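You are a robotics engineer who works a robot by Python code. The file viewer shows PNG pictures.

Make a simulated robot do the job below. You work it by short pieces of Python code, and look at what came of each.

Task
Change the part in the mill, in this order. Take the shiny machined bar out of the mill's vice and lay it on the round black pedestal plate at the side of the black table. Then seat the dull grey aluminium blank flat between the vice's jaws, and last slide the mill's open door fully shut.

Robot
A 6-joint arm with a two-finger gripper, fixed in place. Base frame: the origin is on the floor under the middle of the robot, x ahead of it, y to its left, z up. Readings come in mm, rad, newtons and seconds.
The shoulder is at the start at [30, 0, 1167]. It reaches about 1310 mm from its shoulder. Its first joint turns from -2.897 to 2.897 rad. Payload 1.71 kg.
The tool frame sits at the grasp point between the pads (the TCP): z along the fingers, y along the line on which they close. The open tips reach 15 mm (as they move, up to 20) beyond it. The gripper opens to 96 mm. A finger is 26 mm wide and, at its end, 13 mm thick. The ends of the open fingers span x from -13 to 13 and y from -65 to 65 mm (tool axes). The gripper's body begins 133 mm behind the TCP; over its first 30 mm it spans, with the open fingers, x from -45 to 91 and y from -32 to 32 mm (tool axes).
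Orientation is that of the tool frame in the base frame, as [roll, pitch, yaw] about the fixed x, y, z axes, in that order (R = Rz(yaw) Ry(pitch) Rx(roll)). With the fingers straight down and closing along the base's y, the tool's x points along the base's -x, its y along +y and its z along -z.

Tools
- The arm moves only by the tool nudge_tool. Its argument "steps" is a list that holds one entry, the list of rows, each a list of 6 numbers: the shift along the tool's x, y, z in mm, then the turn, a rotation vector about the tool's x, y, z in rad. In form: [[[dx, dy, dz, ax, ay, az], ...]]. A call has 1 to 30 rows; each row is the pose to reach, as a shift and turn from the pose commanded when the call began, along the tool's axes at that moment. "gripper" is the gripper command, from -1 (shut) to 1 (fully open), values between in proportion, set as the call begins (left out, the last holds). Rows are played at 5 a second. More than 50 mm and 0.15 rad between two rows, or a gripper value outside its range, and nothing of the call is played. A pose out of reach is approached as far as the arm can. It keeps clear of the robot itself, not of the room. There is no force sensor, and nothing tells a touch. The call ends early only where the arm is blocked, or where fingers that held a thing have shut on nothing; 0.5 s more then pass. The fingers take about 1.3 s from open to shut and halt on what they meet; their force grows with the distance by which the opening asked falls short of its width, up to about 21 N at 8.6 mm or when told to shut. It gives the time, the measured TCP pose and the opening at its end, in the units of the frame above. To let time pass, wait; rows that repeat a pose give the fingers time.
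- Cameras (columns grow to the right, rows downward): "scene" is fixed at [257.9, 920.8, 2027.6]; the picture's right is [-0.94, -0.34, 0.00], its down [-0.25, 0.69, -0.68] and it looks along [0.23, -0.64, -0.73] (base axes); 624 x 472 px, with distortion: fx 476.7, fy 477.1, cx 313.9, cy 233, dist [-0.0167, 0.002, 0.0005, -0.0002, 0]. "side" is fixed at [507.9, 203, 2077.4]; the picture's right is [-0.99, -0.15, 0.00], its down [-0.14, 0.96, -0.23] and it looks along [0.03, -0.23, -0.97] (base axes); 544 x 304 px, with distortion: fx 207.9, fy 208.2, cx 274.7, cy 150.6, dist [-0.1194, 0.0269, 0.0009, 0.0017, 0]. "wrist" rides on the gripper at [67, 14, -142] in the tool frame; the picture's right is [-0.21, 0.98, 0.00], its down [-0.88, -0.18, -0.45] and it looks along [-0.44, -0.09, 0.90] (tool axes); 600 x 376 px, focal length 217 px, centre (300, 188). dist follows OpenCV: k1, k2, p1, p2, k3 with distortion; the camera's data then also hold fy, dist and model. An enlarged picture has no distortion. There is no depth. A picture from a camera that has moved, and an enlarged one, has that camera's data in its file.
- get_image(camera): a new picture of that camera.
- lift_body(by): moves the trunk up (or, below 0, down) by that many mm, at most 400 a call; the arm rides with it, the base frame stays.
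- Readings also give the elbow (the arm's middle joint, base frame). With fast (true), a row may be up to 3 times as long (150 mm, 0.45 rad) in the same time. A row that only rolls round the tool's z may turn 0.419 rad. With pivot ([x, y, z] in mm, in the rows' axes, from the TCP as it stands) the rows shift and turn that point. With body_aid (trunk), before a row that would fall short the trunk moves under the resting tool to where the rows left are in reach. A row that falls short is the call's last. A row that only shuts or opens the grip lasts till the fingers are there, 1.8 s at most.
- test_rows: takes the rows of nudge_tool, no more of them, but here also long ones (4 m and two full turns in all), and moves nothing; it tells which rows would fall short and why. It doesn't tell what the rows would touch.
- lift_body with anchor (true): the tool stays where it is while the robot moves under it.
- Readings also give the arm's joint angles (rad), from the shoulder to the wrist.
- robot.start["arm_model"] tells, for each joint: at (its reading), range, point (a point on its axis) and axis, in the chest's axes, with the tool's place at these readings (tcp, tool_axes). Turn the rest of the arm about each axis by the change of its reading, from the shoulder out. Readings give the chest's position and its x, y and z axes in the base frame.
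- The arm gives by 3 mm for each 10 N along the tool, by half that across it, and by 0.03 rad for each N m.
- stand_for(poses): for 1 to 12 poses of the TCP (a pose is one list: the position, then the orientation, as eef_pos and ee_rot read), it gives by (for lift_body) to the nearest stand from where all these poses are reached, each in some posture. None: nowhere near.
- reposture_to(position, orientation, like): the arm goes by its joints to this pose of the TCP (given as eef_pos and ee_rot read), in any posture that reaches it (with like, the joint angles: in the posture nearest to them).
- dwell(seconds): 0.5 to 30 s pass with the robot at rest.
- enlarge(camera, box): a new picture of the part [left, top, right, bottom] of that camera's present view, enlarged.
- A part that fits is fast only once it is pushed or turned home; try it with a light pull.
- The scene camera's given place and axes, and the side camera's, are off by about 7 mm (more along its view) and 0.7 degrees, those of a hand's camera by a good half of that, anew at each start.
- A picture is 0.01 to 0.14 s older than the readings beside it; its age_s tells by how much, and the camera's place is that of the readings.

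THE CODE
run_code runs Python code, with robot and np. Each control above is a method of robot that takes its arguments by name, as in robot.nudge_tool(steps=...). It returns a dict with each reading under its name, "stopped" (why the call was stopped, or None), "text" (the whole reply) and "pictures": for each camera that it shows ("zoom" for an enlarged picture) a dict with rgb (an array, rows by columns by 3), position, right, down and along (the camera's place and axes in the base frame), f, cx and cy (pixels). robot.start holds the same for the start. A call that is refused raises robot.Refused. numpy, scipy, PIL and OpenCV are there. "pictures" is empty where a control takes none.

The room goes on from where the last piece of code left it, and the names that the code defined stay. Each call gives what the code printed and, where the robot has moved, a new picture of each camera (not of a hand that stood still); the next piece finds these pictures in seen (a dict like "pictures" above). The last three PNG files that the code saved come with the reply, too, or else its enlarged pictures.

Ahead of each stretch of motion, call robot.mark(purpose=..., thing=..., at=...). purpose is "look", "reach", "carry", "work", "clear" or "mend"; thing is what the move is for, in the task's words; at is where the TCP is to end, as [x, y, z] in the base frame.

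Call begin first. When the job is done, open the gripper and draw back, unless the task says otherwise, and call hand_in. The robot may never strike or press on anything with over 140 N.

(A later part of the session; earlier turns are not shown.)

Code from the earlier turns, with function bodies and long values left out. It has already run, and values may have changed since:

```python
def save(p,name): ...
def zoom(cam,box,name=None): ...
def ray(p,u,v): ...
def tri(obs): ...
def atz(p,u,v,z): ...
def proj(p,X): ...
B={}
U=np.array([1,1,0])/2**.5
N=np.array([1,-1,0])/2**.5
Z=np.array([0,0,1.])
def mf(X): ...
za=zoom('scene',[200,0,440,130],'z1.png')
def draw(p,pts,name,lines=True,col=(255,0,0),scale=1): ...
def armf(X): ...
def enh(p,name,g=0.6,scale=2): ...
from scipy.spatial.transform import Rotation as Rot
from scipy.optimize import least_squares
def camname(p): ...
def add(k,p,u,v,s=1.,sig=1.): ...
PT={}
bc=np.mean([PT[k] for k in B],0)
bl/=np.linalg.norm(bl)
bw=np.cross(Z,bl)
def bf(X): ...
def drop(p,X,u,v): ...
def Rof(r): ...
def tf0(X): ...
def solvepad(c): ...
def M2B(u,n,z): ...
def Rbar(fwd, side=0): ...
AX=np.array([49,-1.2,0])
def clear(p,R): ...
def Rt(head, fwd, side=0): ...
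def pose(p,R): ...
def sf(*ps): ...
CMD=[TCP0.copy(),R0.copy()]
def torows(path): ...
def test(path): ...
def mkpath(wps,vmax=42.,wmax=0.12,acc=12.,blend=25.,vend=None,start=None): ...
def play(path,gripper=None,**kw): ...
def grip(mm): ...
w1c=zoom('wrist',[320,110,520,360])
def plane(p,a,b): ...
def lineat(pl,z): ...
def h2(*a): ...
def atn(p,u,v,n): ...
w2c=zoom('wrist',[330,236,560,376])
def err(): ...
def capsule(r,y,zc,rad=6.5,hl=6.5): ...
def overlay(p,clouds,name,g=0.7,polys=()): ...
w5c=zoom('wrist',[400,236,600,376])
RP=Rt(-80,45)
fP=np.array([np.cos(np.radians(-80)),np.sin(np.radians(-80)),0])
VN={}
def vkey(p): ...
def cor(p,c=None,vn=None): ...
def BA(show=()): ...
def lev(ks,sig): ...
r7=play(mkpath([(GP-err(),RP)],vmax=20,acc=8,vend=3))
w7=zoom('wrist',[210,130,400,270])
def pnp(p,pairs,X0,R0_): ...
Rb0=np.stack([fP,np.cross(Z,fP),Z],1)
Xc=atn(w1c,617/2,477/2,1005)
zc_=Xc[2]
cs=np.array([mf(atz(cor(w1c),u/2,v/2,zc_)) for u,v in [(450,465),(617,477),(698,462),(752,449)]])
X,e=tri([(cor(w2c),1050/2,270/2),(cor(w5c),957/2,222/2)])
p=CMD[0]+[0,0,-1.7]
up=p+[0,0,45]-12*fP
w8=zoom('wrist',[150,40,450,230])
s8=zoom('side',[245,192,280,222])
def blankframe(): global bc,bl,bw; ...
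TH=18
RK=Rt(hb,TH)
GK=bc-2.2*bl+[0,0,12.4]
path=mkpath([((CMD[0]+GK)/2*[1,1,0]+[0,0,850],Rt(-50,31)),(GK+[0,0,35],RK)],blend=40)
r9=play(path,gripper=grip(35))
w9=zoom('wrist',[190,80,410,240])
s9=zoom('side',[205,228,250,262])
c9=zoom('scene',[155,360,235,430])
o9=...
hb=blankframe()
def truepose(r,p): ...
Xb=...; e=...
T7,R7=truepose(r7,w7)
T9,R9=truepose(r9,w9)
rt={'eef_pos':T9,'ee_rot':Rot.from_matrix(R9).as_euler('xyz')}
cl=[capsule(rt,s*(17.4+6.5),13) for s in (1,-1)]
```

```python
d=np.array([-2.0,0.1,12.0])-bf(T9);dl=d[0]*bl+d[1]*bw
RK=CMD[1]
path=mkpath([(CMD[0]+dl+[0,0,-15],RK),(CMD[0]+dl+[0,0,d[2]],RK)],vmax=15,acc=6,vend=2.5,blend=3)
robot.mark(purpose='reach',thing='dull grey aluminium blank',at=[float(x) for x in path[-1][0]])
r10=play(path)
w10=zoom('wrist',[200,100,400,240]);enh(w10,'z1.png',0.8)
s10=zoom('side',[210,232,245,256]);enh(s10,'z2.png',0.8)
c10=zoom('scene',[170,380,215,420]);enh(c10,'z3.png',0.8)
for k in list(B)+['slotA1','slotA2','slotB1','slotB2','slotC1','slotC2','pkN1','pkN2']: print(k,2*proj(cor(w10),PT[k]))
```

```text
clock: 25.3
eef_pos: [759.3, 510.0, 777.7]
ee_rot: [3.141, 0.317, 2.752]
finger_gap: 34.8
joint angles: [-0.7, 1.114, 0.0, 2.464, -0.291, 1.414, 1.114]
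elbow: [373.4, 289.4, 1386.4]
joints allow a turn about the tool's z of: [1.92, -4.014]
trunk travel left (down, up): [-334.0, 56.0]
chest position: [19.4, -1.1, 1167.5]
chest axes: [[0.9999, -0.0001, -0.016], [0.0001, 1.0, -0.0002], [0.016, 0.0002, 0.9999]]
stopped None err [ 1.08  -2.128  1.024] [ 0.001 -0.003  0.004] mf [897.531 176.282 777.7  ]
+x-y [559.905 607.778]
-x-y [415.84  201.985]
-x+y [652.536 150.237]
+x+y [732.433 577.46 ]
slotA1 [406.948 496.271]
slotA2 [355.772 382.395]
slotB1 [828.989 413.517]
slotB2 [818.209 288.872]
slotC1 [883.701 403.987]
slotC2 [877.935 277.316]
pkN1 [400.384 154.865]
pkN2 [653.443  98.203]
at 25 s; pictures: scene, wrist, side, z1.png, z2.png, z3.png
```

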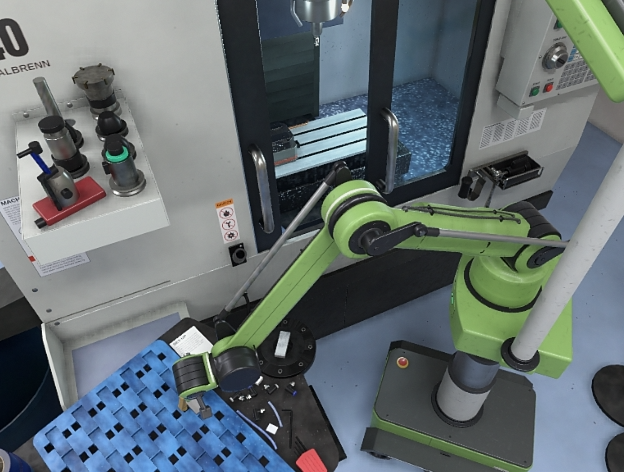

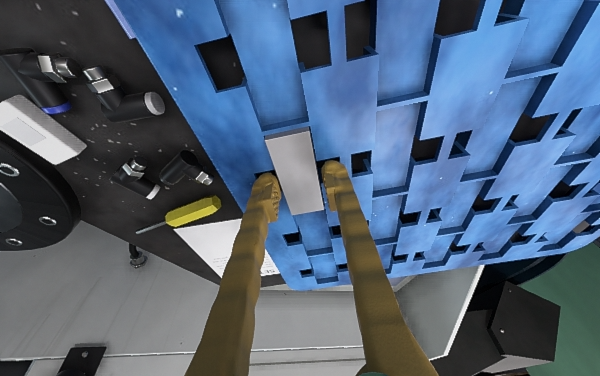

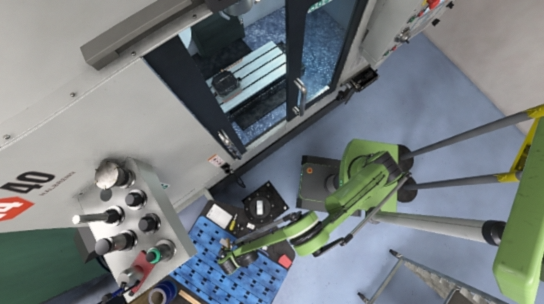

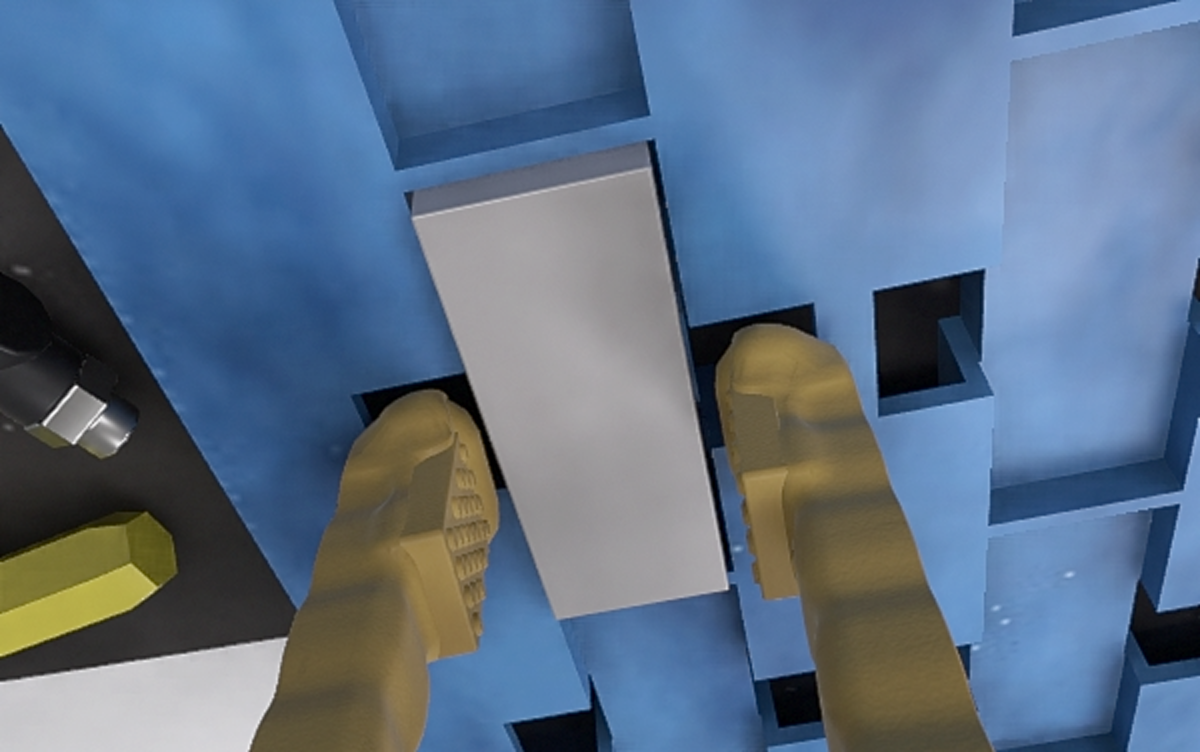

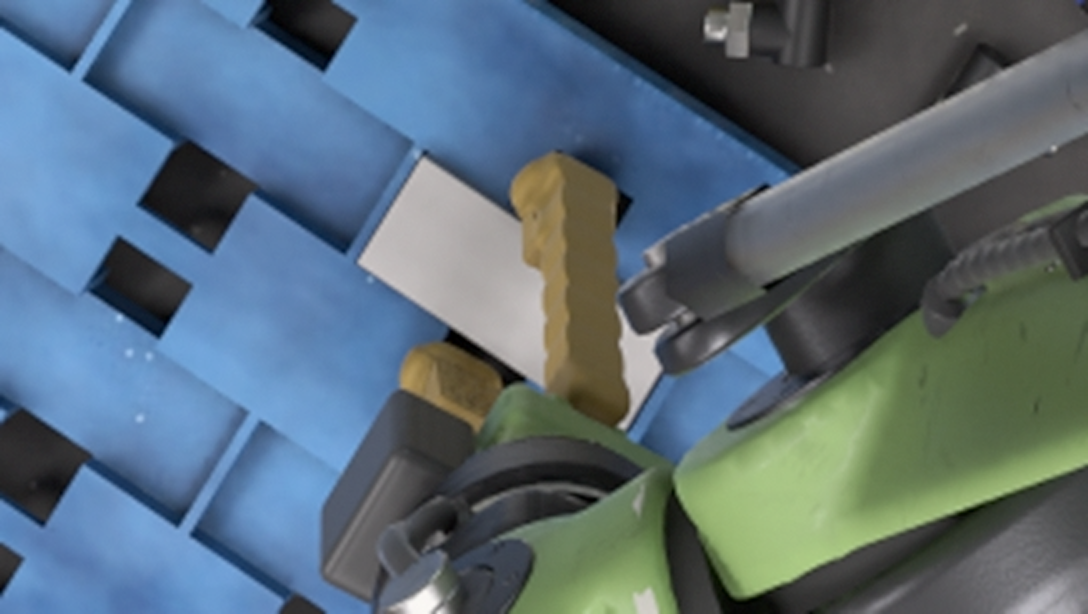

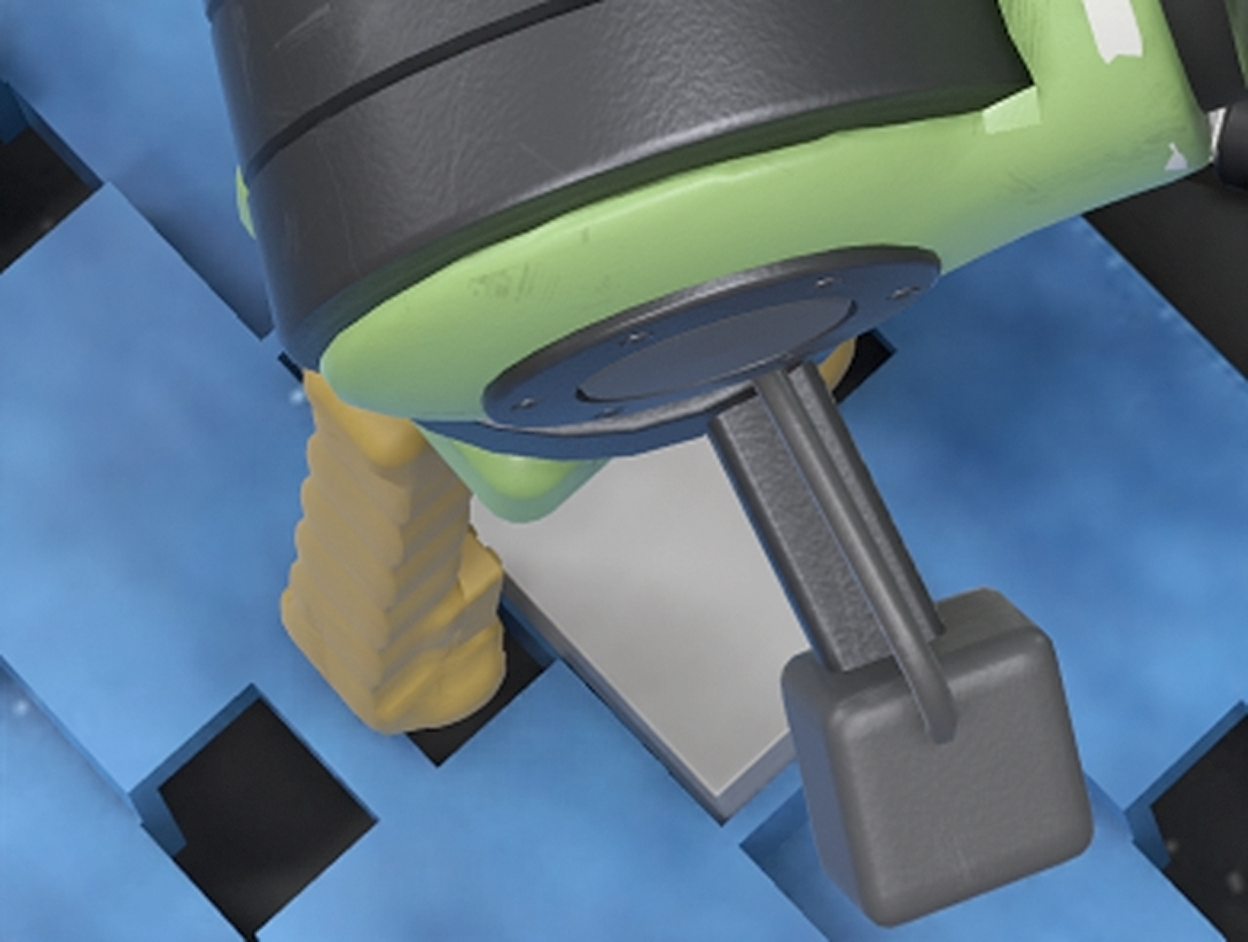

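```python
def locate(r,p,obs,s=2.):
    def res(x):
        q=cor(p,None,x)
        return np.concatenate([(proj(q,PT[k])-np.array(a)/s)/.5 for k,a in obs.items()]+[x/[3,3,3,.004,.004,.004]])
    sol=least_squares(res,np.zeros(6),x_scale=[1,1,1,.004,.004,.004]);VN[vkey(p)]=sol.x
    print('view offset',sol.x,'max res px',np.abs(sol.fun[:-6]).max()*.5)
    return truepose(r,p)
o10={'+x-y':(558,620),'-x-y':(412,217),'-x+y':(651,166),'+x+y':(729,589),'slotA2':(351,395),'slotB2':(814,303),'slotC1':(879,417),'slotC2':(873,291),'pkN1':(396,170),'pkN2':(651,115)}
T10,R10=locate(r10,w10,o10);print(bf(T10),Rot.from_matrix(Rt(hb,TH).T@R10).as_rotvec())
rt={'eef_pos':T10,'ee_rot':Rot.from_matrix(R10).as_euler('xyz')}
cl=[capsule(rt,s*(17.4+6.5),13) for s in (1,-1)]
sl=[[PT['slotA1'],PT['slotA2'],PT['slotB2'],PT['slotB1']]]
overlay(w10,cl,'z1.png',polys=sl);overlay(s10,cl,'z2.png',polys=sl);overlay(c10,cl,'z3.png',polys=sl)
```

```text
view offset [-0.828  1.241 -1.3    0.003 -0.001  0.003] max res px 0.9188384813990069
[-0.618  0.735 10.598] [-0.004 -0.002 -0.   ]
at 25 s; pictures: z1.png, z2.png, z3.png
```

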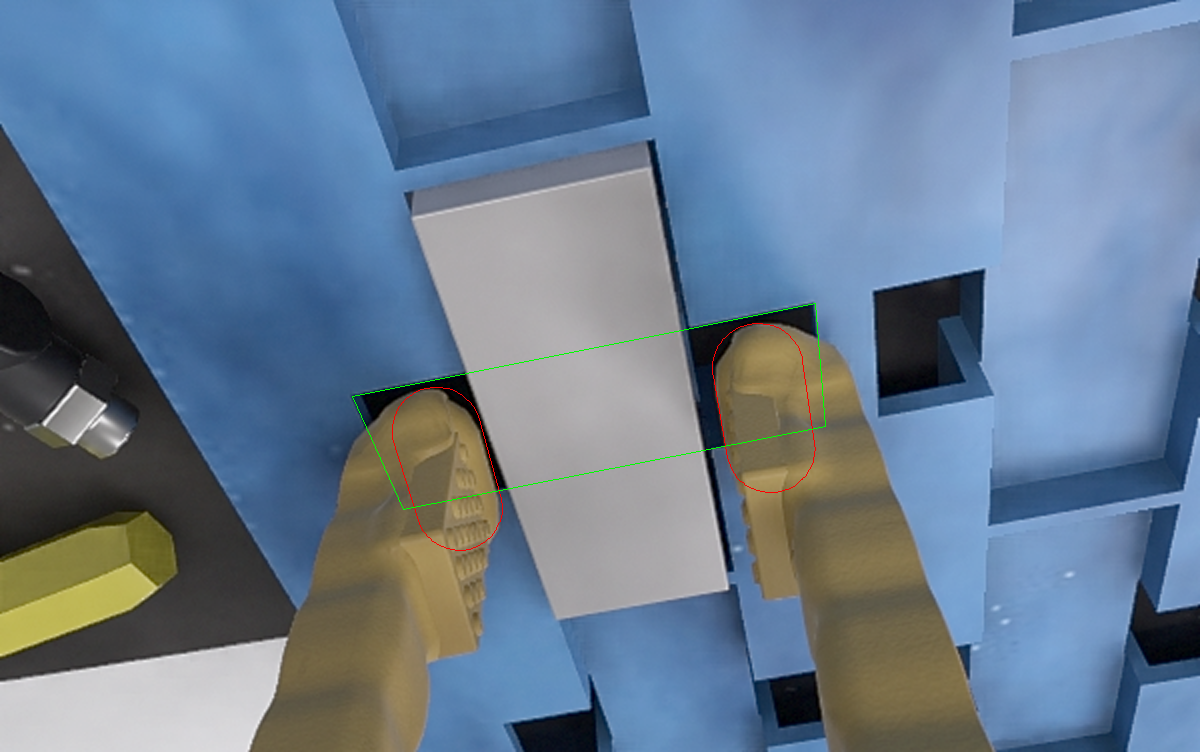

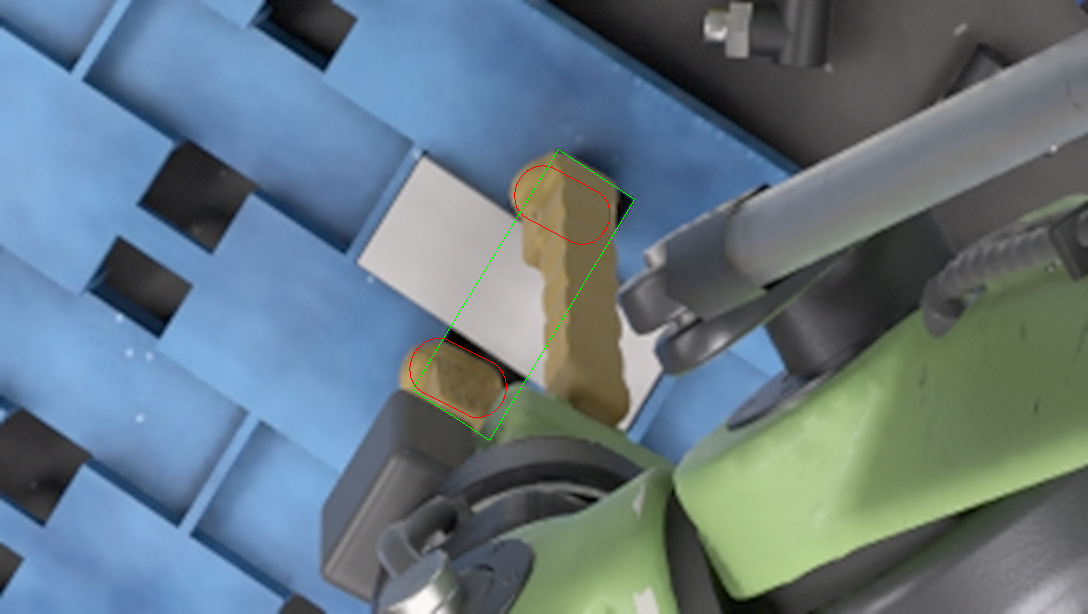

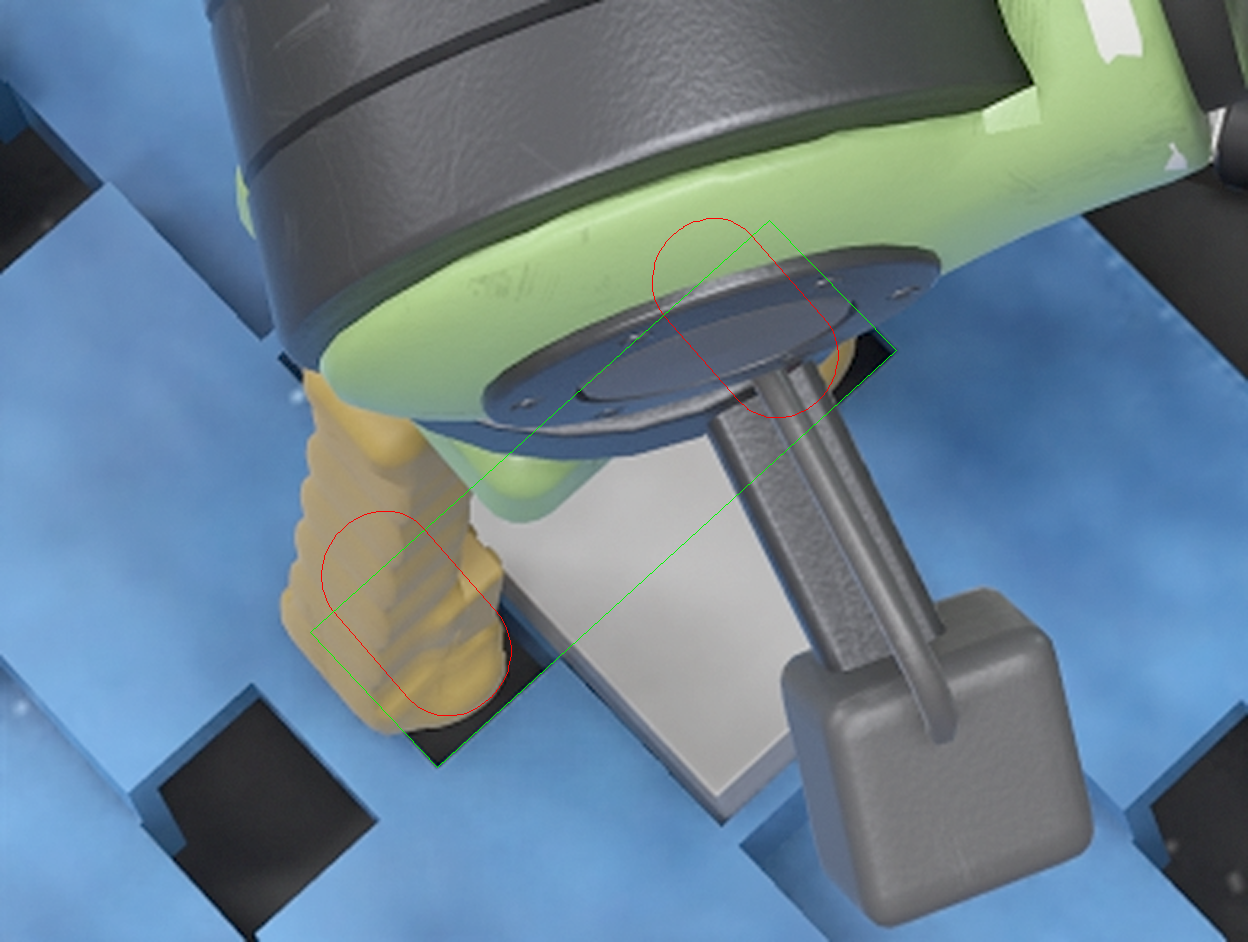

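```python
p=CMD[0]-0.5*bw
r11=play([(p,RK)]*2,gripper=-1)
w11=zoom('wrist',[200,100,400,240]);enh(w11,'z1.png',0.8)
if 27<r11['finger_gap']<32:
    robot.mark(purpose='carry',thing='dull grey aluminium blank',at=[float(x) for x in M2B(337,961,988)])
    r12=play(mkpath([(CMD[0]+[0,0,45],RK)],vmax=20,acc=3,vend=8))
    w12=zoom('wrist',[200,100,400,240]);enh(w12,'z2.png',0.8)
    c12=zoom('scene',[155,360,235,430]);enh(c12,'z3.png',0.8)
```

```text
clock: 26.2
eef_pos: [758.3, 509.1, 777.7]
ee_rot: [3.141, 0.313, 2.753]
finger_gap: 29.8
joint angles: [-0.7, 1.114, 0.0, 2.464, -0.291, 1.415, 1.114]
elbow: [373.4, 289.4, 1386.4]
joints allow a turn about the tool's z of: [1.92, -4.014]
trunk travel left (down, up): [-334.0, 56.0]
chest position: [19.2, -1.1, 1167.5]
chest axes: [[0.9999, -0.0001, -0.0158], [0.0001, 1.0, -0.0001], [0.0158, 0.0001, 0.9999]]
stopped None err [ 0.269 -2.566  1.024] [0.    0.001 0.003] mf [896.187 176.211 777.7  ]
clock: 27.9
eef_pos: [758.7, 510.3, 822.7]
ee_rot: [3.141, 0.313, 2.753]
finger_gap: 29.8
joint angles: [-0.7, 1.044, 0.0, 2.419, -0.291, 1.415, 1.114]
elbow: [362.6, 278.3, 1419.2]
joints allow a turn about the tool's z of: [1.92, -4.014]
trunk travel left (down, up): [-334.0, 56.0]
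chest position: [19.2, -1.2, 1167.5]
chest axes: [[0.9999, -0.0001, -0.0158], [0.0001, 1.0, -0.0001], [0.0158, 0.0001, 0.9999]]
stopped None err [ 0.669 -1.366  1.024] [0.    0.001 0.003] mf [897.319 175.645 822.7  ]
at 28 s; pictures: scene, wrist, side, z1.png, z2.png, z3.png
```

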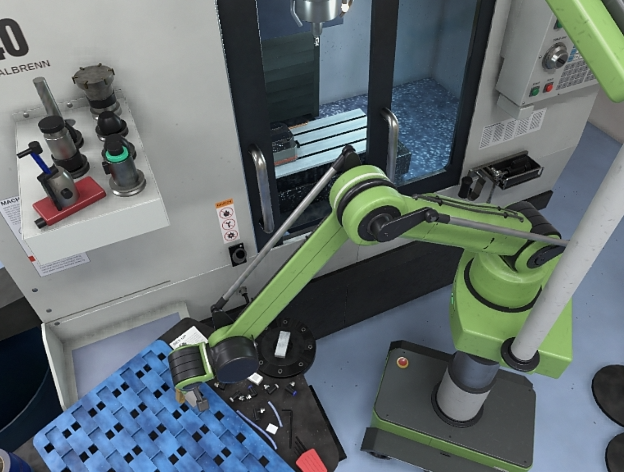

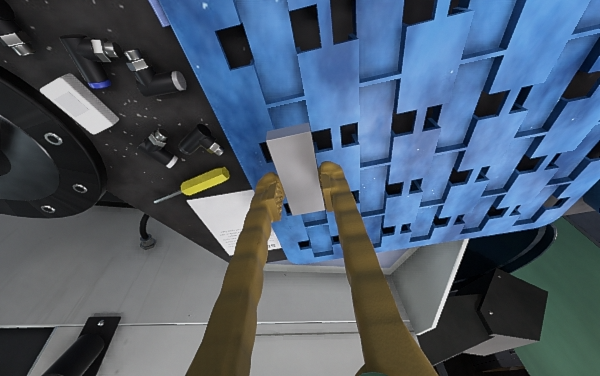

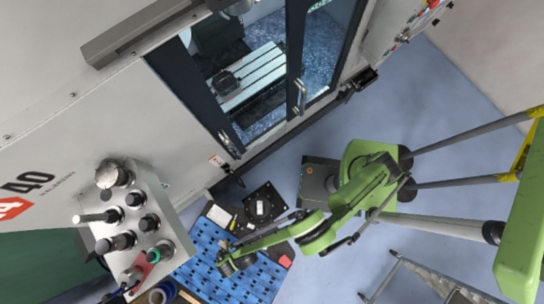

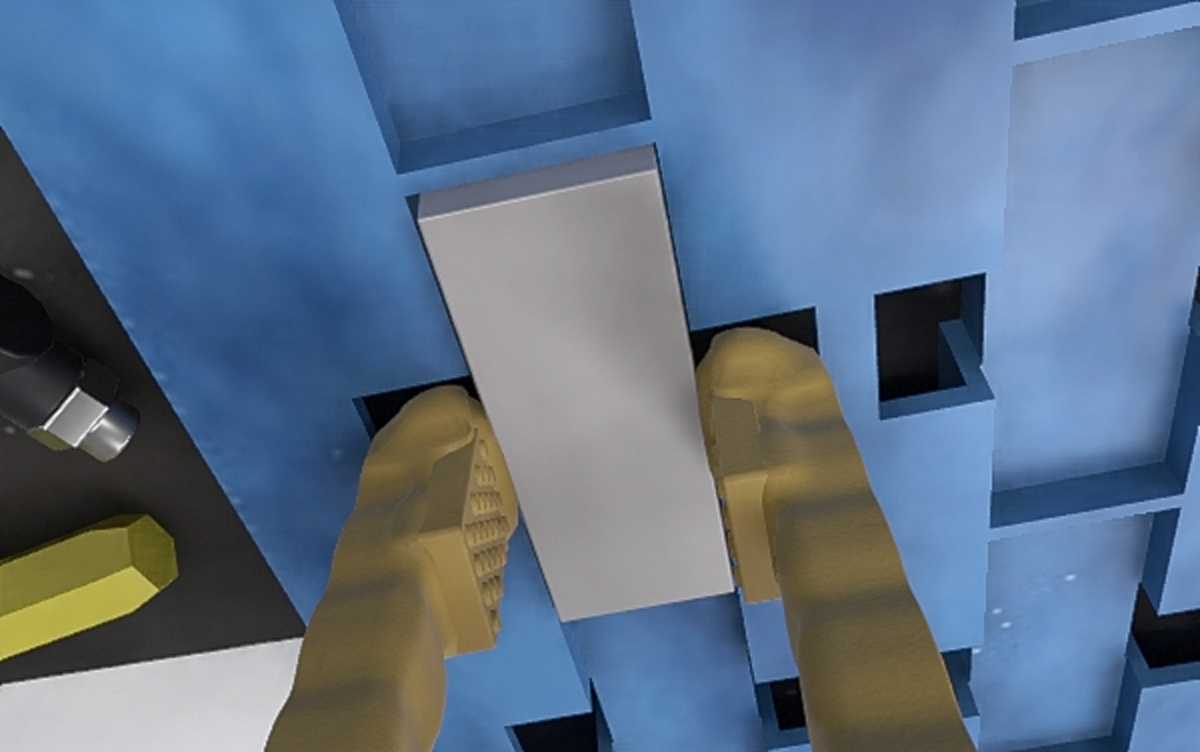

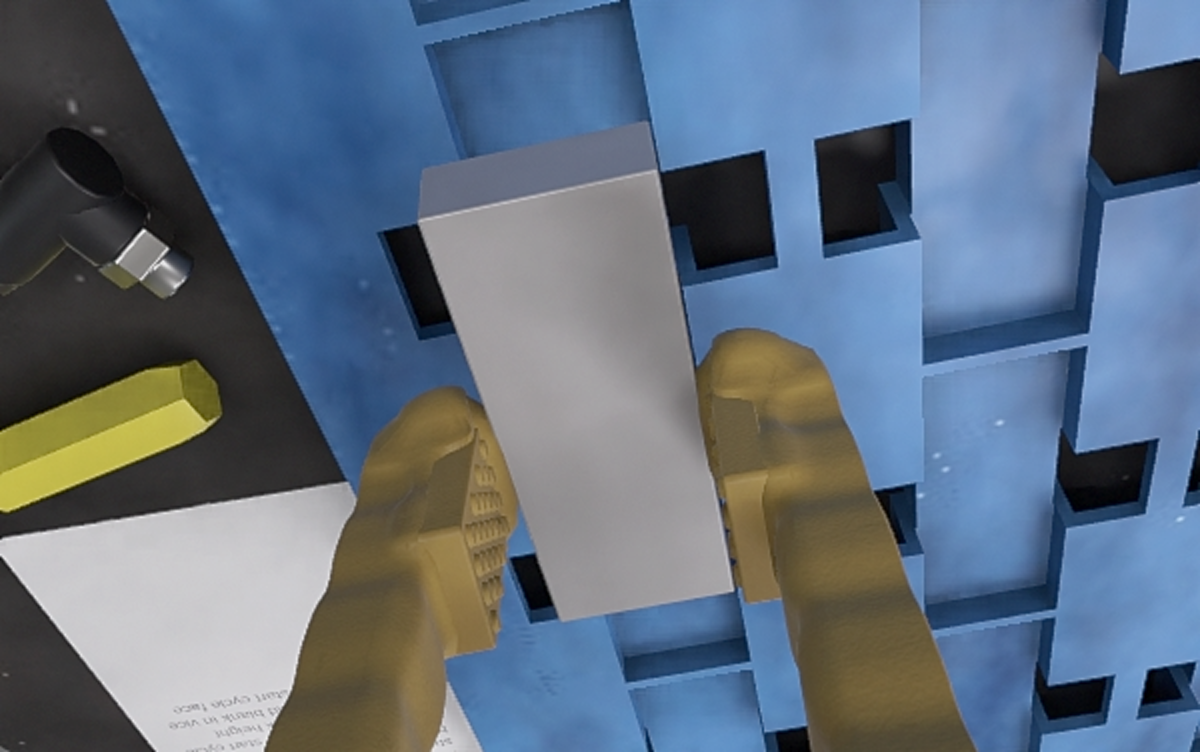

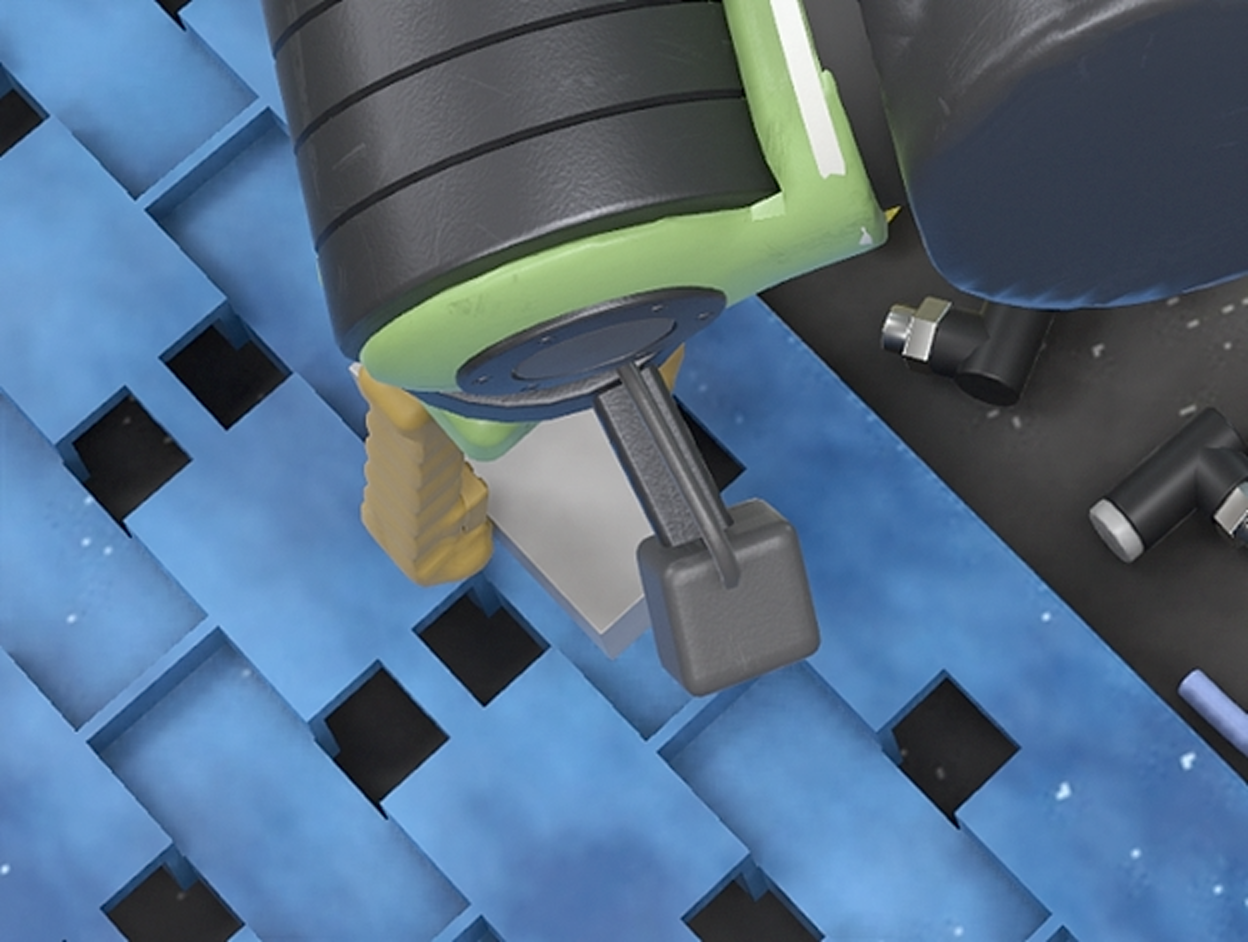

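```python
MB=[((-40,-15,0),(418,219)),((-40,15,0),(658,169)),((40,15,0),(733,591)),((40,-15,0),(561,622)),((-40,-15,-12),(421,168)),((-40,15,-12),(648,120))]
T12,R12=np.array(r12['eef_pos']),Rof(r12)
Xk,Rk,e=pnp(w12,MB,T12-[0,0,11],np.stack([bl,bw,Z],1))
KT=R12.T@(Xk-T12);KR=R12.T@Rk;print('blank in tool',KT,KR,e,Xk-T12,Rk)
print('head corner',[np.round(mf(atn(za,239,24,n))) for n in (850,880,910,940)])
def ik(p,R,zs=1167.5):
    w=p-252*R[:,2];d=w-AX;d[2]=0;r=np.linalg.norm(d);d/=r;l=np.cross(Z,d)
    a,b=r-100,w[2]-zs;D=np.hypot(a,b)
    q2=np.arctan2(a,b)-np.arccos(np.clip((500**2+D*D-461**2)/(2*500*D),-1,1))
    E=AX+d*500*np.sin(q2)+Z*(zs+500*np.cos(q2));J=w-100*d
    q4=np.arctan2((J-E)@d,(J-E)[2])
    return w,d,l,E,J,q2,q4
def box(lo,hi,n=5):
    g=np.meshgrid(*[np.linspace(a,b,n) for a,b in zip(lo,hi)]);return np.stack([x.ravel() for x in g],1)
def cyl(c,ax,r,a,b):
    e1=np.cross(ax,[.1,.2,1.]);e1/=np.linalg.norm(e1);e2=np.cross(ax,e1);t=np.linspace(0,2*np.pi,25)
    return np.vstack([c+s*ax+r*(np.outer(np.cos(t),e1)+np.outer(np.sin(t),e2)) for s in np.linspace(a,b,7)])
def cloud(p,R,held=True,gap=30):
    w,d,l,E,J,q2,q4=ik(p,R);a6=np.cross(d,R[:,2]);a6/=np.linalg.norm(a6);t=np.linspace(0,1,60)[:,None]
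    C={'fing':p+box((-13,-gap/2-20,-133),(13,gap/2+20,19))@R.T,'body':p+box((-50,-40,-200),(40,40,-133))@R.T,'cam':p+box((45,-8,-172),(95,38,-130))@R.T,
       'wrist':np.vstack([cyl(w,a6,38,-45,45),cyl(w,a6,10,-54,45)]),'j4':cyl(J,l,52,-45,52),'rod':np.vstack([J+t*(E-J)-81*l+h*Z for h in (0,45,90)]),'fore':np.vstack([J+t*(E-J)+h*Z+s*l for h in (-45,45) for s in (-45,0)]),'elbow':cyl(E,l,70,-80,85)}
    if held: C['part']=p+(KT+box((-40,-15,-12),(40,15,0))@KR.T)@R.T
    return C
def dbox(Q,lo,hi): return np.linalg.norm(np.maximum(0,np.maximum(np.array(lo)-Q,Q-np.array(hi))),axis=1)
def dvert(Q,u,n,r,z0,z1): return np.hypot(np.maximum(0,np.hypot(Q[:,0]-u,Q[:,1]-n)-r),np.maximum(0,np.maximum(z0-Q[:,2],Q[:,2]-z1)))
def obst(X,sl=0):
    Q=np.stack([X@U,X@N,X[:,2]],1);S=Q.copy();S[:,1]-=0.086*(Q[:,2]-900)
    return {'shut':dbox(S,(-900,570,0),(138,601,2000)),'open':dbox(S,(463-sl,568,0),(1500,600,2000)),'panel':dbox(S,(562,558,0),(1500,600,2000)),'sill':dbox(Q,(-900,548,0),(1500,600,815)),
    'hOpen':dvert(S,524-sl,512,16,925,1220),'hOpenStub':dbox(S,(508-sl,512,1185),(540-sl,570,1220)),'hShut':dbox(S,(80,495,925),(113,570,1220)),'tH':np.minimum(dvert(Q,438,1025,12,1155,1280),dvert(Q,438,1025,24,1275,1320)),'t1':np.minimum(dvert(Q,522,998,12,1135,1280),dvert(Q,522,998,24,1275,1320)),
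    'drum':dvert(Q,545,1150,198,1305,1700),'spin':dvert(Q,127,1018,95,1325,1700),'head':dbox(Q,(0,850,1440),(270,1400,2000)),'vice':dbox(Q,(255,880,850),(420,1045,968)),'mtable':dbox(Q,(-300,780,700),(700,1100,870)),'shelf':dbox(Q,(808,222,1360),(1100,600,1700)),'ped':dvert(Q,606,232,102,0,768),'hold':dbox(Q,(600,490,760),(665,560,890))}
def check(path,held=True,gap=30,sl=None,skip=()):
    for i,(p,R) in enumerate(path):
        res=[]
        for a,X in cloud(p,R,held,gap).items():
            for b,dv in obst(X,0 if sl is None else sl[i]).items():
                if (a,b) not in skip: res.append((round(float(dv.min())),a,b))
        res.sort();k=ik(p,R);print(i,np.round(mf(p)),'q2 %.2f q4 %.2f'%k[5:],res[:3])
print(ik(T12,R12)[5:],r12['joint angles'])
for k in ['njBL','njBR','fjFL','fjFR','fjFLb','fjFRb','njFLb','sNL','sNR','sFL','sFR']: print(k,mf(PT[k]))
RV=Rt(-135,TH)
VC=np.mean([PT[k] for k in ['njBL','njBR','fjFL','fjFR']],0);print(mf(VC))
HV=M2B(VC@U+0.5,VC@N-12,1008)
wps=[(M2B(800,200,900),Rt(-35,TH)),(M2B(400,360,1020),Rt(-80,TH)),(M2B(305,520,1035),Rt(-100,TH)),(M2B(300,720,1030),Rt(-125,TH)),(M2B(328,870,1018),RV),(HV,RV)]
path=mkpath(wps,vmax=47,acc=12,vend=8,blend=35);print(len(path));check(path+[(M2B(VC@U,VC@N,989),RV)])
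print(test(path)['text'])
```

```text
blank in tool [ 2.8   -0.178  9.96 ] [[-0.953 -0.002 -0.303]
 [-0.003  1.     0.004]
 [ 0.303  0.005 -0.953]] 0.9225334880267724 [  0.307  -0.312 -10.339] [[ 0.924  0.382 -0.004]
 [-0.382  0.924  0.005]
 [ 0.005 -0.003  1.   ]]
head corner [array([ 283.,  850., 1479.]), array([ 271.,  880., 1466.]), array([ 258.,  910., 1454.]), array([ 246.,  940., 1441.])]
(np.float64(1.0591972425195846), np.float64(2.4323416393460495)) [-0.7, 1.044, 0.0, 2.419, -0.291, 1.415, 1.114]
njBL [286.473 941.477 967.422]
njBR [385.678 941.588 967.56 ]
fjFL [285.846 979.609 966.685]
fjFR [385.759 979.693 966.524]
fjFLb [286.417 978.635 960.157]
fjFRb [385.7   979.191 960.09 ]
njFLb [286.144 901.736 960.659]
sNL [307.611 920.89  967.516]
sNR [363.83  920.711 967.586]
sFL [ 307.666 1003.749  967.493]
sFR [ 363.755 1003.794  967.527]
[335.939 960.592 967.048]
31
0 [893. 176. 826.] q2 1.05 q4 2.44 [(159, 'fing', 'ped'), (174, 'part', 'ped'), (179, 'rod', 'shelf')]
1 [879. 179. 837.] q2 1.02 q4 2.45 [(148, 'fing', 'ped'), (164, 'part', 'ped'), (179, 'rod', 'shelf')]
2 [856. 185. 855.] q2 0.97 q4 2.46 [(134, 'fing', 'ped'), (150, 'part', 'ped'), (180, 'rod', 'shelf')]
3 [825. 194. 879.] q2 0.90 q4 2.47 [(123, 'fing', 'ped'), (137, 'part', 'ped'), (183, 'rod', 'shelf')]
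4 [788. 206. 900.] q2 0.83 q4 2.49 [(120, 'fing', 'ped'), (129, 'part', 'ped'), (184, 'wrist', 'shelf')]
5 [748. 221. 915.] q2 0.76 q4 2.51 [(125, 'fing', 'ped'), (128, 'part', 'ped'), (174, 'wrist', 'shelf')]
6 [707. 237. 928.] q2 0.71 q4 2.54 [(137, 'part', 'ped'), (138, 'fing', 'ped'), (174, 'wrist', 'shelf')]
7 [666. 253. 940.] q2 0.65 q4 2.56 [(149, 'part', 'ped'), (150, 'fing', 'ped'), (182, 'wrist', 'shelf')]
8 [625. 270. 952.] q2 0.59 q4 2.58 [(162, 'fing', 'ped'), (162, 'part', 'ped'), (182, 'part', 'hold')]
9 [585. 286. 965.] q2 0.54 q4 2.59 [(170, 'part', 'hold'), (174, 'part', 'ped'), (175, 'fing', 'ped')]
10 [544. 302. 977.] q2 0.48 q4 2.60 [(156, 'part', 'hOpen'), (168, 'part', 'hold'), (176, 'fing', 'hOpen')]
11 [503. 319. 989.] q2 0.42 q4 2.60 [(142, 'part', 'hOpen'), (153, 'fing', 'hOpen'), (176, 'body', 'hOpen')]
12 [ 462.  335. 1001.] q2 0.37 q4 2.59 [(140, 'part', 'hOpen'), (141, 'fing', 'hOpen'), (160, 'body', 'hOpen')]
13 [ 423.  354. 1013.] q2 0.32 q4 2.58 [(139, 'fing', 'hOpen'), (150, 'part', 'hOpen'), (152, 'body', 'hOpen')]
14 [ 391.  382. 1021.] q2 0.29 q4 2.56 [(140, 'fing', 'hOpen'), (146, 'body', 'hOpen'), (154, 'body', 'hOpenStub')]
15 [ 366.  418. 1025.] q2 0.29 q4 2.54 [(137, 'fing', 'hOpen'), (139, 'body', 'hOpen'), (145, 'body', 'hOpenStub')]
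16 [ 342.  457. 1029.] q2 0.31 q4 2.52 [(123, 'body', 'hOpen'), (125, 'cam', 'hOpen'), (131, 'body', 'hOpenStub')]
17 [ 321.  497. 1032.] q2 0.33 q4 2.50 [(98, 'cam', 'hOpen'), (107, 'body', 'hOpen'), (108, 'cam', 'hOpenStub')]
18 [ 308.  539. 1034.] q2 0.38 q4 2.46 [(70, 'cam', 'hOpen'), (74, 'cam', 'hOpenStub'), (87, 'cam', 'open')]
19 [ 304.  584. 1033.] q2 0.44 q4 2.42 [(39, 'cam', 'open'), (54, 'wrist', 'open'), (56, 'body', 'open')]
20 [ 302.  629. 1032.] q2 0.50 q4 2.38 [(13, 'cam', 'open'), (30, 'wrist', 'open'), (53, 'body', 'open')]
21 [ 301.  675. 1031.] q2 0.57 q4 2.33 [(26, 'cam', 'open'), (33, 'wrist', 'open'), (66, 'j4', 'open')]
22 [ 303.  720. 1029.] q2 0.65 q4 2.27 [(55, 'wrist', 'open'), (60, 'j4', 'open'), (66, 'cam', 'open')]
23 [ 309.  765. 1026.] q2 0.73 q4 2.21 [(70, 'j4', 'open'), (78, 'rod', 'shut'), (87, 'wrist', 'open')]
24 [ 317.  810. 1023.] q2 0.81 q4 2.14 [(48, 'fing', 'vice'), (62, 'part', 'vice'), (69, 'rod', 'shut')]
25 [ 324.  851. 1019.] q2 0.89 q4 2.07 [(29, 'fing', 'vice'), (32, 'part', 'vice'), (61, 'rod', 'shut')]
26 [ 329.  886. 1016.] q2 0.97 q4 2.01 [(25, 'part', 'vice'), (26, 'fing', 'vice'), (55, 'rod', 'shut')]
27 [ 332.  913. 1012.] q2 1.03 q4 1.96 [(22, 'fing', 'vice'), (22, 'part', 'vice'), (50, 'rod', 'shut')]
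28 [ 335.  932. 1010.] q2 1.07 q4 1.92 [(19, 'part', 'vice'), (20, 'fing', 'vice'), (37, 'wrist', 'tH')]
29 [ 336.  944. 1009.] q2 1.11 q4 1.89 [(18, 'fing', 'vice'), (18, 'part', 'vice'), (27, 'wrist', 'tH')]
30 [ 336.  949. 1008.] q2 1.12 q4 1.88 [(17, 'part', 'vice'), (18, 'fing', 'vice'), (23, 'wrist', 'tH')]
31 [336. 961. 989.] q2 1.17 q4 1.87 [(0, 'fing', 'vice'), (0, 'part', 'vice'), (13, 'body', 'tH')]
Traceback (most recent call last):
  File "code42", line 46, in <module>
    print(test(path)['text'])
          ~~~~^^^^^^
  File "code19", line 7, in test
    return robot.test_rows(steps=[torows(path)])
           ~~~~~~~~~~~~~~~^^^^^^^^^^^^^^^^^^^^^^
Refused: the rows must be a list of 1 to 30 entries
at 28 s; pictures: none, as the robot has not moved
```

```python
add('brk',w1c,624,307,2,1);add('brk',w2c,694,108,2,1);add('brk',w5c,481,69,2,1)
add('brk2',w1c,687,334,2,1);add('brk2',w2c,903,197,2,1);add('brk2',w5c,707,161,2,1)
add('t1tip',w1c,574,310,2,1);add('t1tip',w2c,1051,270,2,1.5);add('t1tip',w5c,957,222,2,1.5)
add('tHtip',w2c,523.5,424,2,1);add('tHtip',w5c,332.5,405,2,1)
add('tHhold',w2c,594,649,2,1);add('tHhold',w5c,417.5,663,2,1)
BA(['brk','brk2','t1tip','tHtip','tHhold','sNL','sFR'])
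VC=np.mean([PT[k] for k in ['njBL','njBR','fjFL','fjFR']],0);print(mf(VC))
RV=Rt(-135,TH,-1.2)
HV=M2B(VC@U+0.5,VC@N-15,1010)
wps=[(M2B(800,200,900),Rt(-35,TH)),(M2B(390,370,1020),Rt(-75,TH)),(M2B(282,530,1035),Rt(-95,TH)),(M2B(275,700,1030),Rt(-115,TH)),(M2B(325,870,1018),RV),(HV,RV)]
path=mkpath(wps,vmax=48,acc=14,vend=9,blend=40);print(len(path));check(path[15:]+[(M2B(VC@U,VC@N,989),RV)])
print(test(path[-30:])['text'])
```

```text
(np.float64(447.1), np.float64(196.8), np.float64(1439.4)) [ 0.088  0.567 -0.174 -0.    -0.001 -0.001]
(np.float64(543.7), np.float64(-43.1), np.float64(1161.4)) [ 0.44  -0.93  -0.013 -0.001 -0.001  0.   ]
(np.float64(578.3), np.float64(429.8), np.float64(869.5)) [-0.305  0.494 -0.019  0.001 -0.001 -0.002]
(np.float64(580.0), np.float64(418.1), np.float64(827.8)) [ 0.348 -0.118  0.41  -0.001 -0.     0.001]
(np.float64(581.0), np.float64(418.9), np.float64(874.2)) [ 0.401  0.575 -0.284  0.001 -0.     0.   ]
(np.float64(661.4), np.float64(563.1), np.float64(928.7)) [-0.542 -0.391 -0.496  0.001  0.002  0.002]
(np.float64(779.4), np.float64(-287.8), np.float64(1094.8)) [ 0.543 -0.116 -0.053  0.     0.001 -0.001]
(np.float64(801.4), np.float64(-305.6), np.float64(1100.6)) [-0.514 -1.044  0.241  0.     0.001 -0.   ]
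(np.float64(820.0), np.float64(-321.2), np.float64(1043.3)) [-0.412  1.287  0.305 -0.001  0.     0.001]
sNL [ 868.7 -433.7  967.5] [307.6 920.9 967.5] [0.8 1.3 1.8] [0.4, 0.5, 0.7, 0.2, 0.1, 0.2, 0.4]
sFR [ 967.  -452.6  967.5] [ 363.7 1003.8  967.5] [0.9 1.3 1.9] [0.8, 0.4, 0.3, 0.1, 0.4, 0.4]
brk [1638.1 -561.1 1130.3] [ 761.6 1555.1 1130.3] [14.3  5.3  2.4] [0.0, 0.2, 0.1]
brk2 [1644.8 -480.8 1188.8] [ 823.1 1503.  1188.8] [11.4  3.4  2.6] [0.3, 0.1, 0.0]
t1tip [1075.1 -336.1 1139.1] [ 522.5  997.8 1139.1] [2.7 1.2 1.9] [0.4, 0.4, 0.3]
tHtip [1043.6 -420.7 1161.6] [ 440.4 1035.4 1161.6] [14.6  7.3  4.2] [0.0, 0.0]
tHhold [1044.6 -420.7 1201.2] [ 441.1 1036.1 1201.2] [12.5  6.3  5.5] [0.1, 0.1]
{'scene': [3.5697, -5.3087, 8.5348, -0.0021, 0.0021, 0.0035], 'side': [2.0075, -4.0776, 0.6148, -0.0024, -0.0025, -0.0007], 'wrist': [-0.0782, -3.1344, -2.7692, 0.0036, 0.0005, -0.0007]} 84.82724967740063 [1.094 1.392 1.245 0.002 0.002 0.001]
[335.927 960.609 967.038]
30
0 [ 343.  440. 1027.] q2 0.28 q4 2.55 [(144, 'body', 'hOpen'), (145, 'fing', 'open'), (146, 'fing', 'hOpen')]
1 [ 317.  479. 1030.] q2 0.30 q4 2.52 [(132, 'cam', 'hOpen'), (133, 'body', 'hOpen'), (138, 'body', 'hOpenStub')]
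2 [ 295.  519. 1033.] q2 0.33 q4 2.50 [(110, 'cam', 'hOpen'), (116, 'cam', 'hOpenStub'), (123, 'body', 'hOpen')]
3 [ 283.  563. 1034.] q2 0.38 q4 2.46 [(88, 'cam', 'open'), (90, 'cam', 'hOpen'), (92, 'cam', 'hOpenStub')]
4 [ 279.  609. 1033.] q2 0.44 q4 2.42 [(47, 'cam', 'open'), (63, 'wrist', 'open'), (78, 'body', 'open')]
5 [ 278.  655. 1031.] q2 0.51 q4 2.38 [(40, 'cam', 'open'), (56, 'wrist', 'open'), (81, 'body', 'open')]
6 [ 280.  702. 1029.] q2 0.59 q4 2.32 [(55, 'cam', 'open'), (62, 'wrist', 'open'), (81, 'rod', 'shut')]
7 [ 290.  747. 1027.] q2 0.67 q4 2.26 [(73, 'rod', 'shut'), (77, 'j4', 'open'), (79, 'wrist', 'open')]
8 [ 302.  792. 1023.] q2 0.76 q4 2.19 [(64, 'fing', 'vice'), (67, 'rod', 'shut'), (75, 'part', 'vice')]
9 [ 315.  837. 1020.] q2 0.85 q4 2.12 [(32, 'fing', 'vice'), (40, 'part', 'vice'), (62, 'rod', 'shut')]
10 [ 324.  875. 1017.] q2 0.93 q4 2.05 [(27, 'fing', 'vice'), (27, 'part', 'vice'), (56, 'rod', 'shut')]
11 [ 330.  905. 1014.] q2 1.00 q4 1.99 [(23, 'part', 'vice'), (24, 'fing', 'vice'), (52, 'rod', 'shut')]
12 [ 333.  927. 1012.] q2 1.05 q4 1.94 [(21, 'fing', 'vice'), (21, 'part', 'vice'), (46, 'cam', 't1')]
13 [ 336.  940. 1011.] q2 1.08 q4 1.91 [(20, 'fing', 'vice'), (20, 'part', 'vice'), (33, 'wrist', 'tH')]
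14 [ 336.  946. 1010.] q2 1.10 q4 1.89 [(19, 'fing', 'vice'), (19, 'part', 'vice'), (29, 'wrist', 'tH')]
15 [336. 961. 989.] q2 1.15 q4 1.88 [(0, 'fing', 'vice'), (0, 'part', 'vice'), (16, 'body', 'tH')]
every row is in reach
at 28 s; pictures: scene, wrist, side
```

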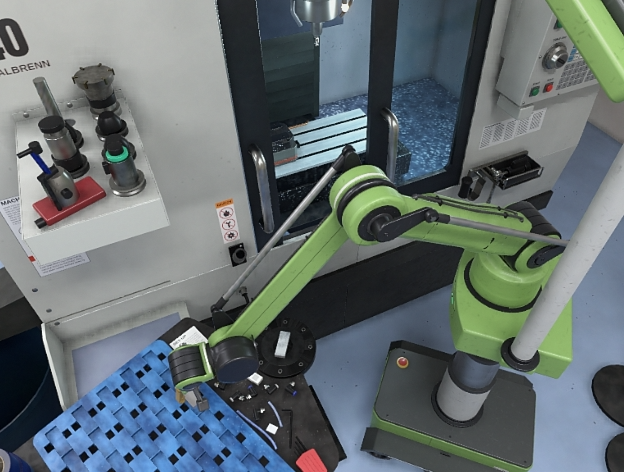

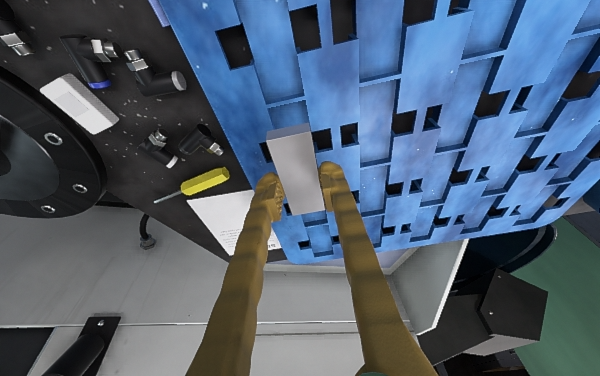

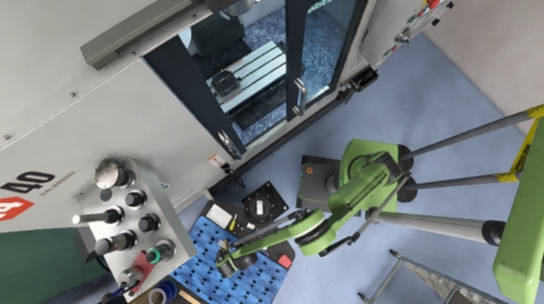

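```python
robot.mark(purpose='carry',thing='dull grey aluminium blank',at=[float(x) for x in M2B(VC@U,VC@N,988)])
r13=play(path)
w13=zoom('wrist',[160,80,480,260]);enh(w13,'z1.png',0.55)
s13=zoom('side',[205,62,250,100]);enh(s13,'z2.png',0.7)
c13=zoom('scene',[255,95,310,160]);enh(c13,'z3.png',0.7)
for k in ['njFL','njFR','njBL','njBR','fjFL','fjFR','fjBL','fjBR','fjFRb','njFRb','sNL','sNR','sFL','sFR']: print(k,2*proj(cor(w13),PT[k]))
```

```text
clock: 34.4
eef_pos: [905.4, -432.0, 1011.6]
ee_rot: [3.121, 0.316, 0.776]
finger_gap: 29.8
joint angles: [0.391, 1.08, 0.0, 1.869, -0.293, 1.66, 1.962]
elbow: [439.7, -168.8, 1398.8]
joints allow a turn about the tool's z of: [1.047, -4.887]
trunk travel left (down, up): [-334.0, 56.0]
chest position: [18.6, 1.1, 1166.3]
chest axes: [[0.9999, 0.0, -0.0161], [0.0, 1.0, 0.0001], [0.0161, -0.0001, 0.9999]]
stopped None err [-1.136 -1.244  1.6  ] [ 0.002 -0.002  0.002] mf [ 334.744  945.685 1011.6  ]
njFL [399.023 491.615]
njFR [245.712 163.903]
njBL [534.067 464.283]
njBR [438.288 118.854]
fjFL [668.891 436.624]
fjFR [629.713  70.587]
fjBL [827.754 403.663]
fjBR [851.461  20.686]
fjFRb [621.463  59.944]
njFRb [244.173 153.079]
sNL [442.486 425.353]
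sNR [372.111 239.768]
sFL [756.699 359.635]
sFR [756.449 152.224]
at 34 s; pictures: scene, wrist, side, z1.png, z2.png, z3.png
```

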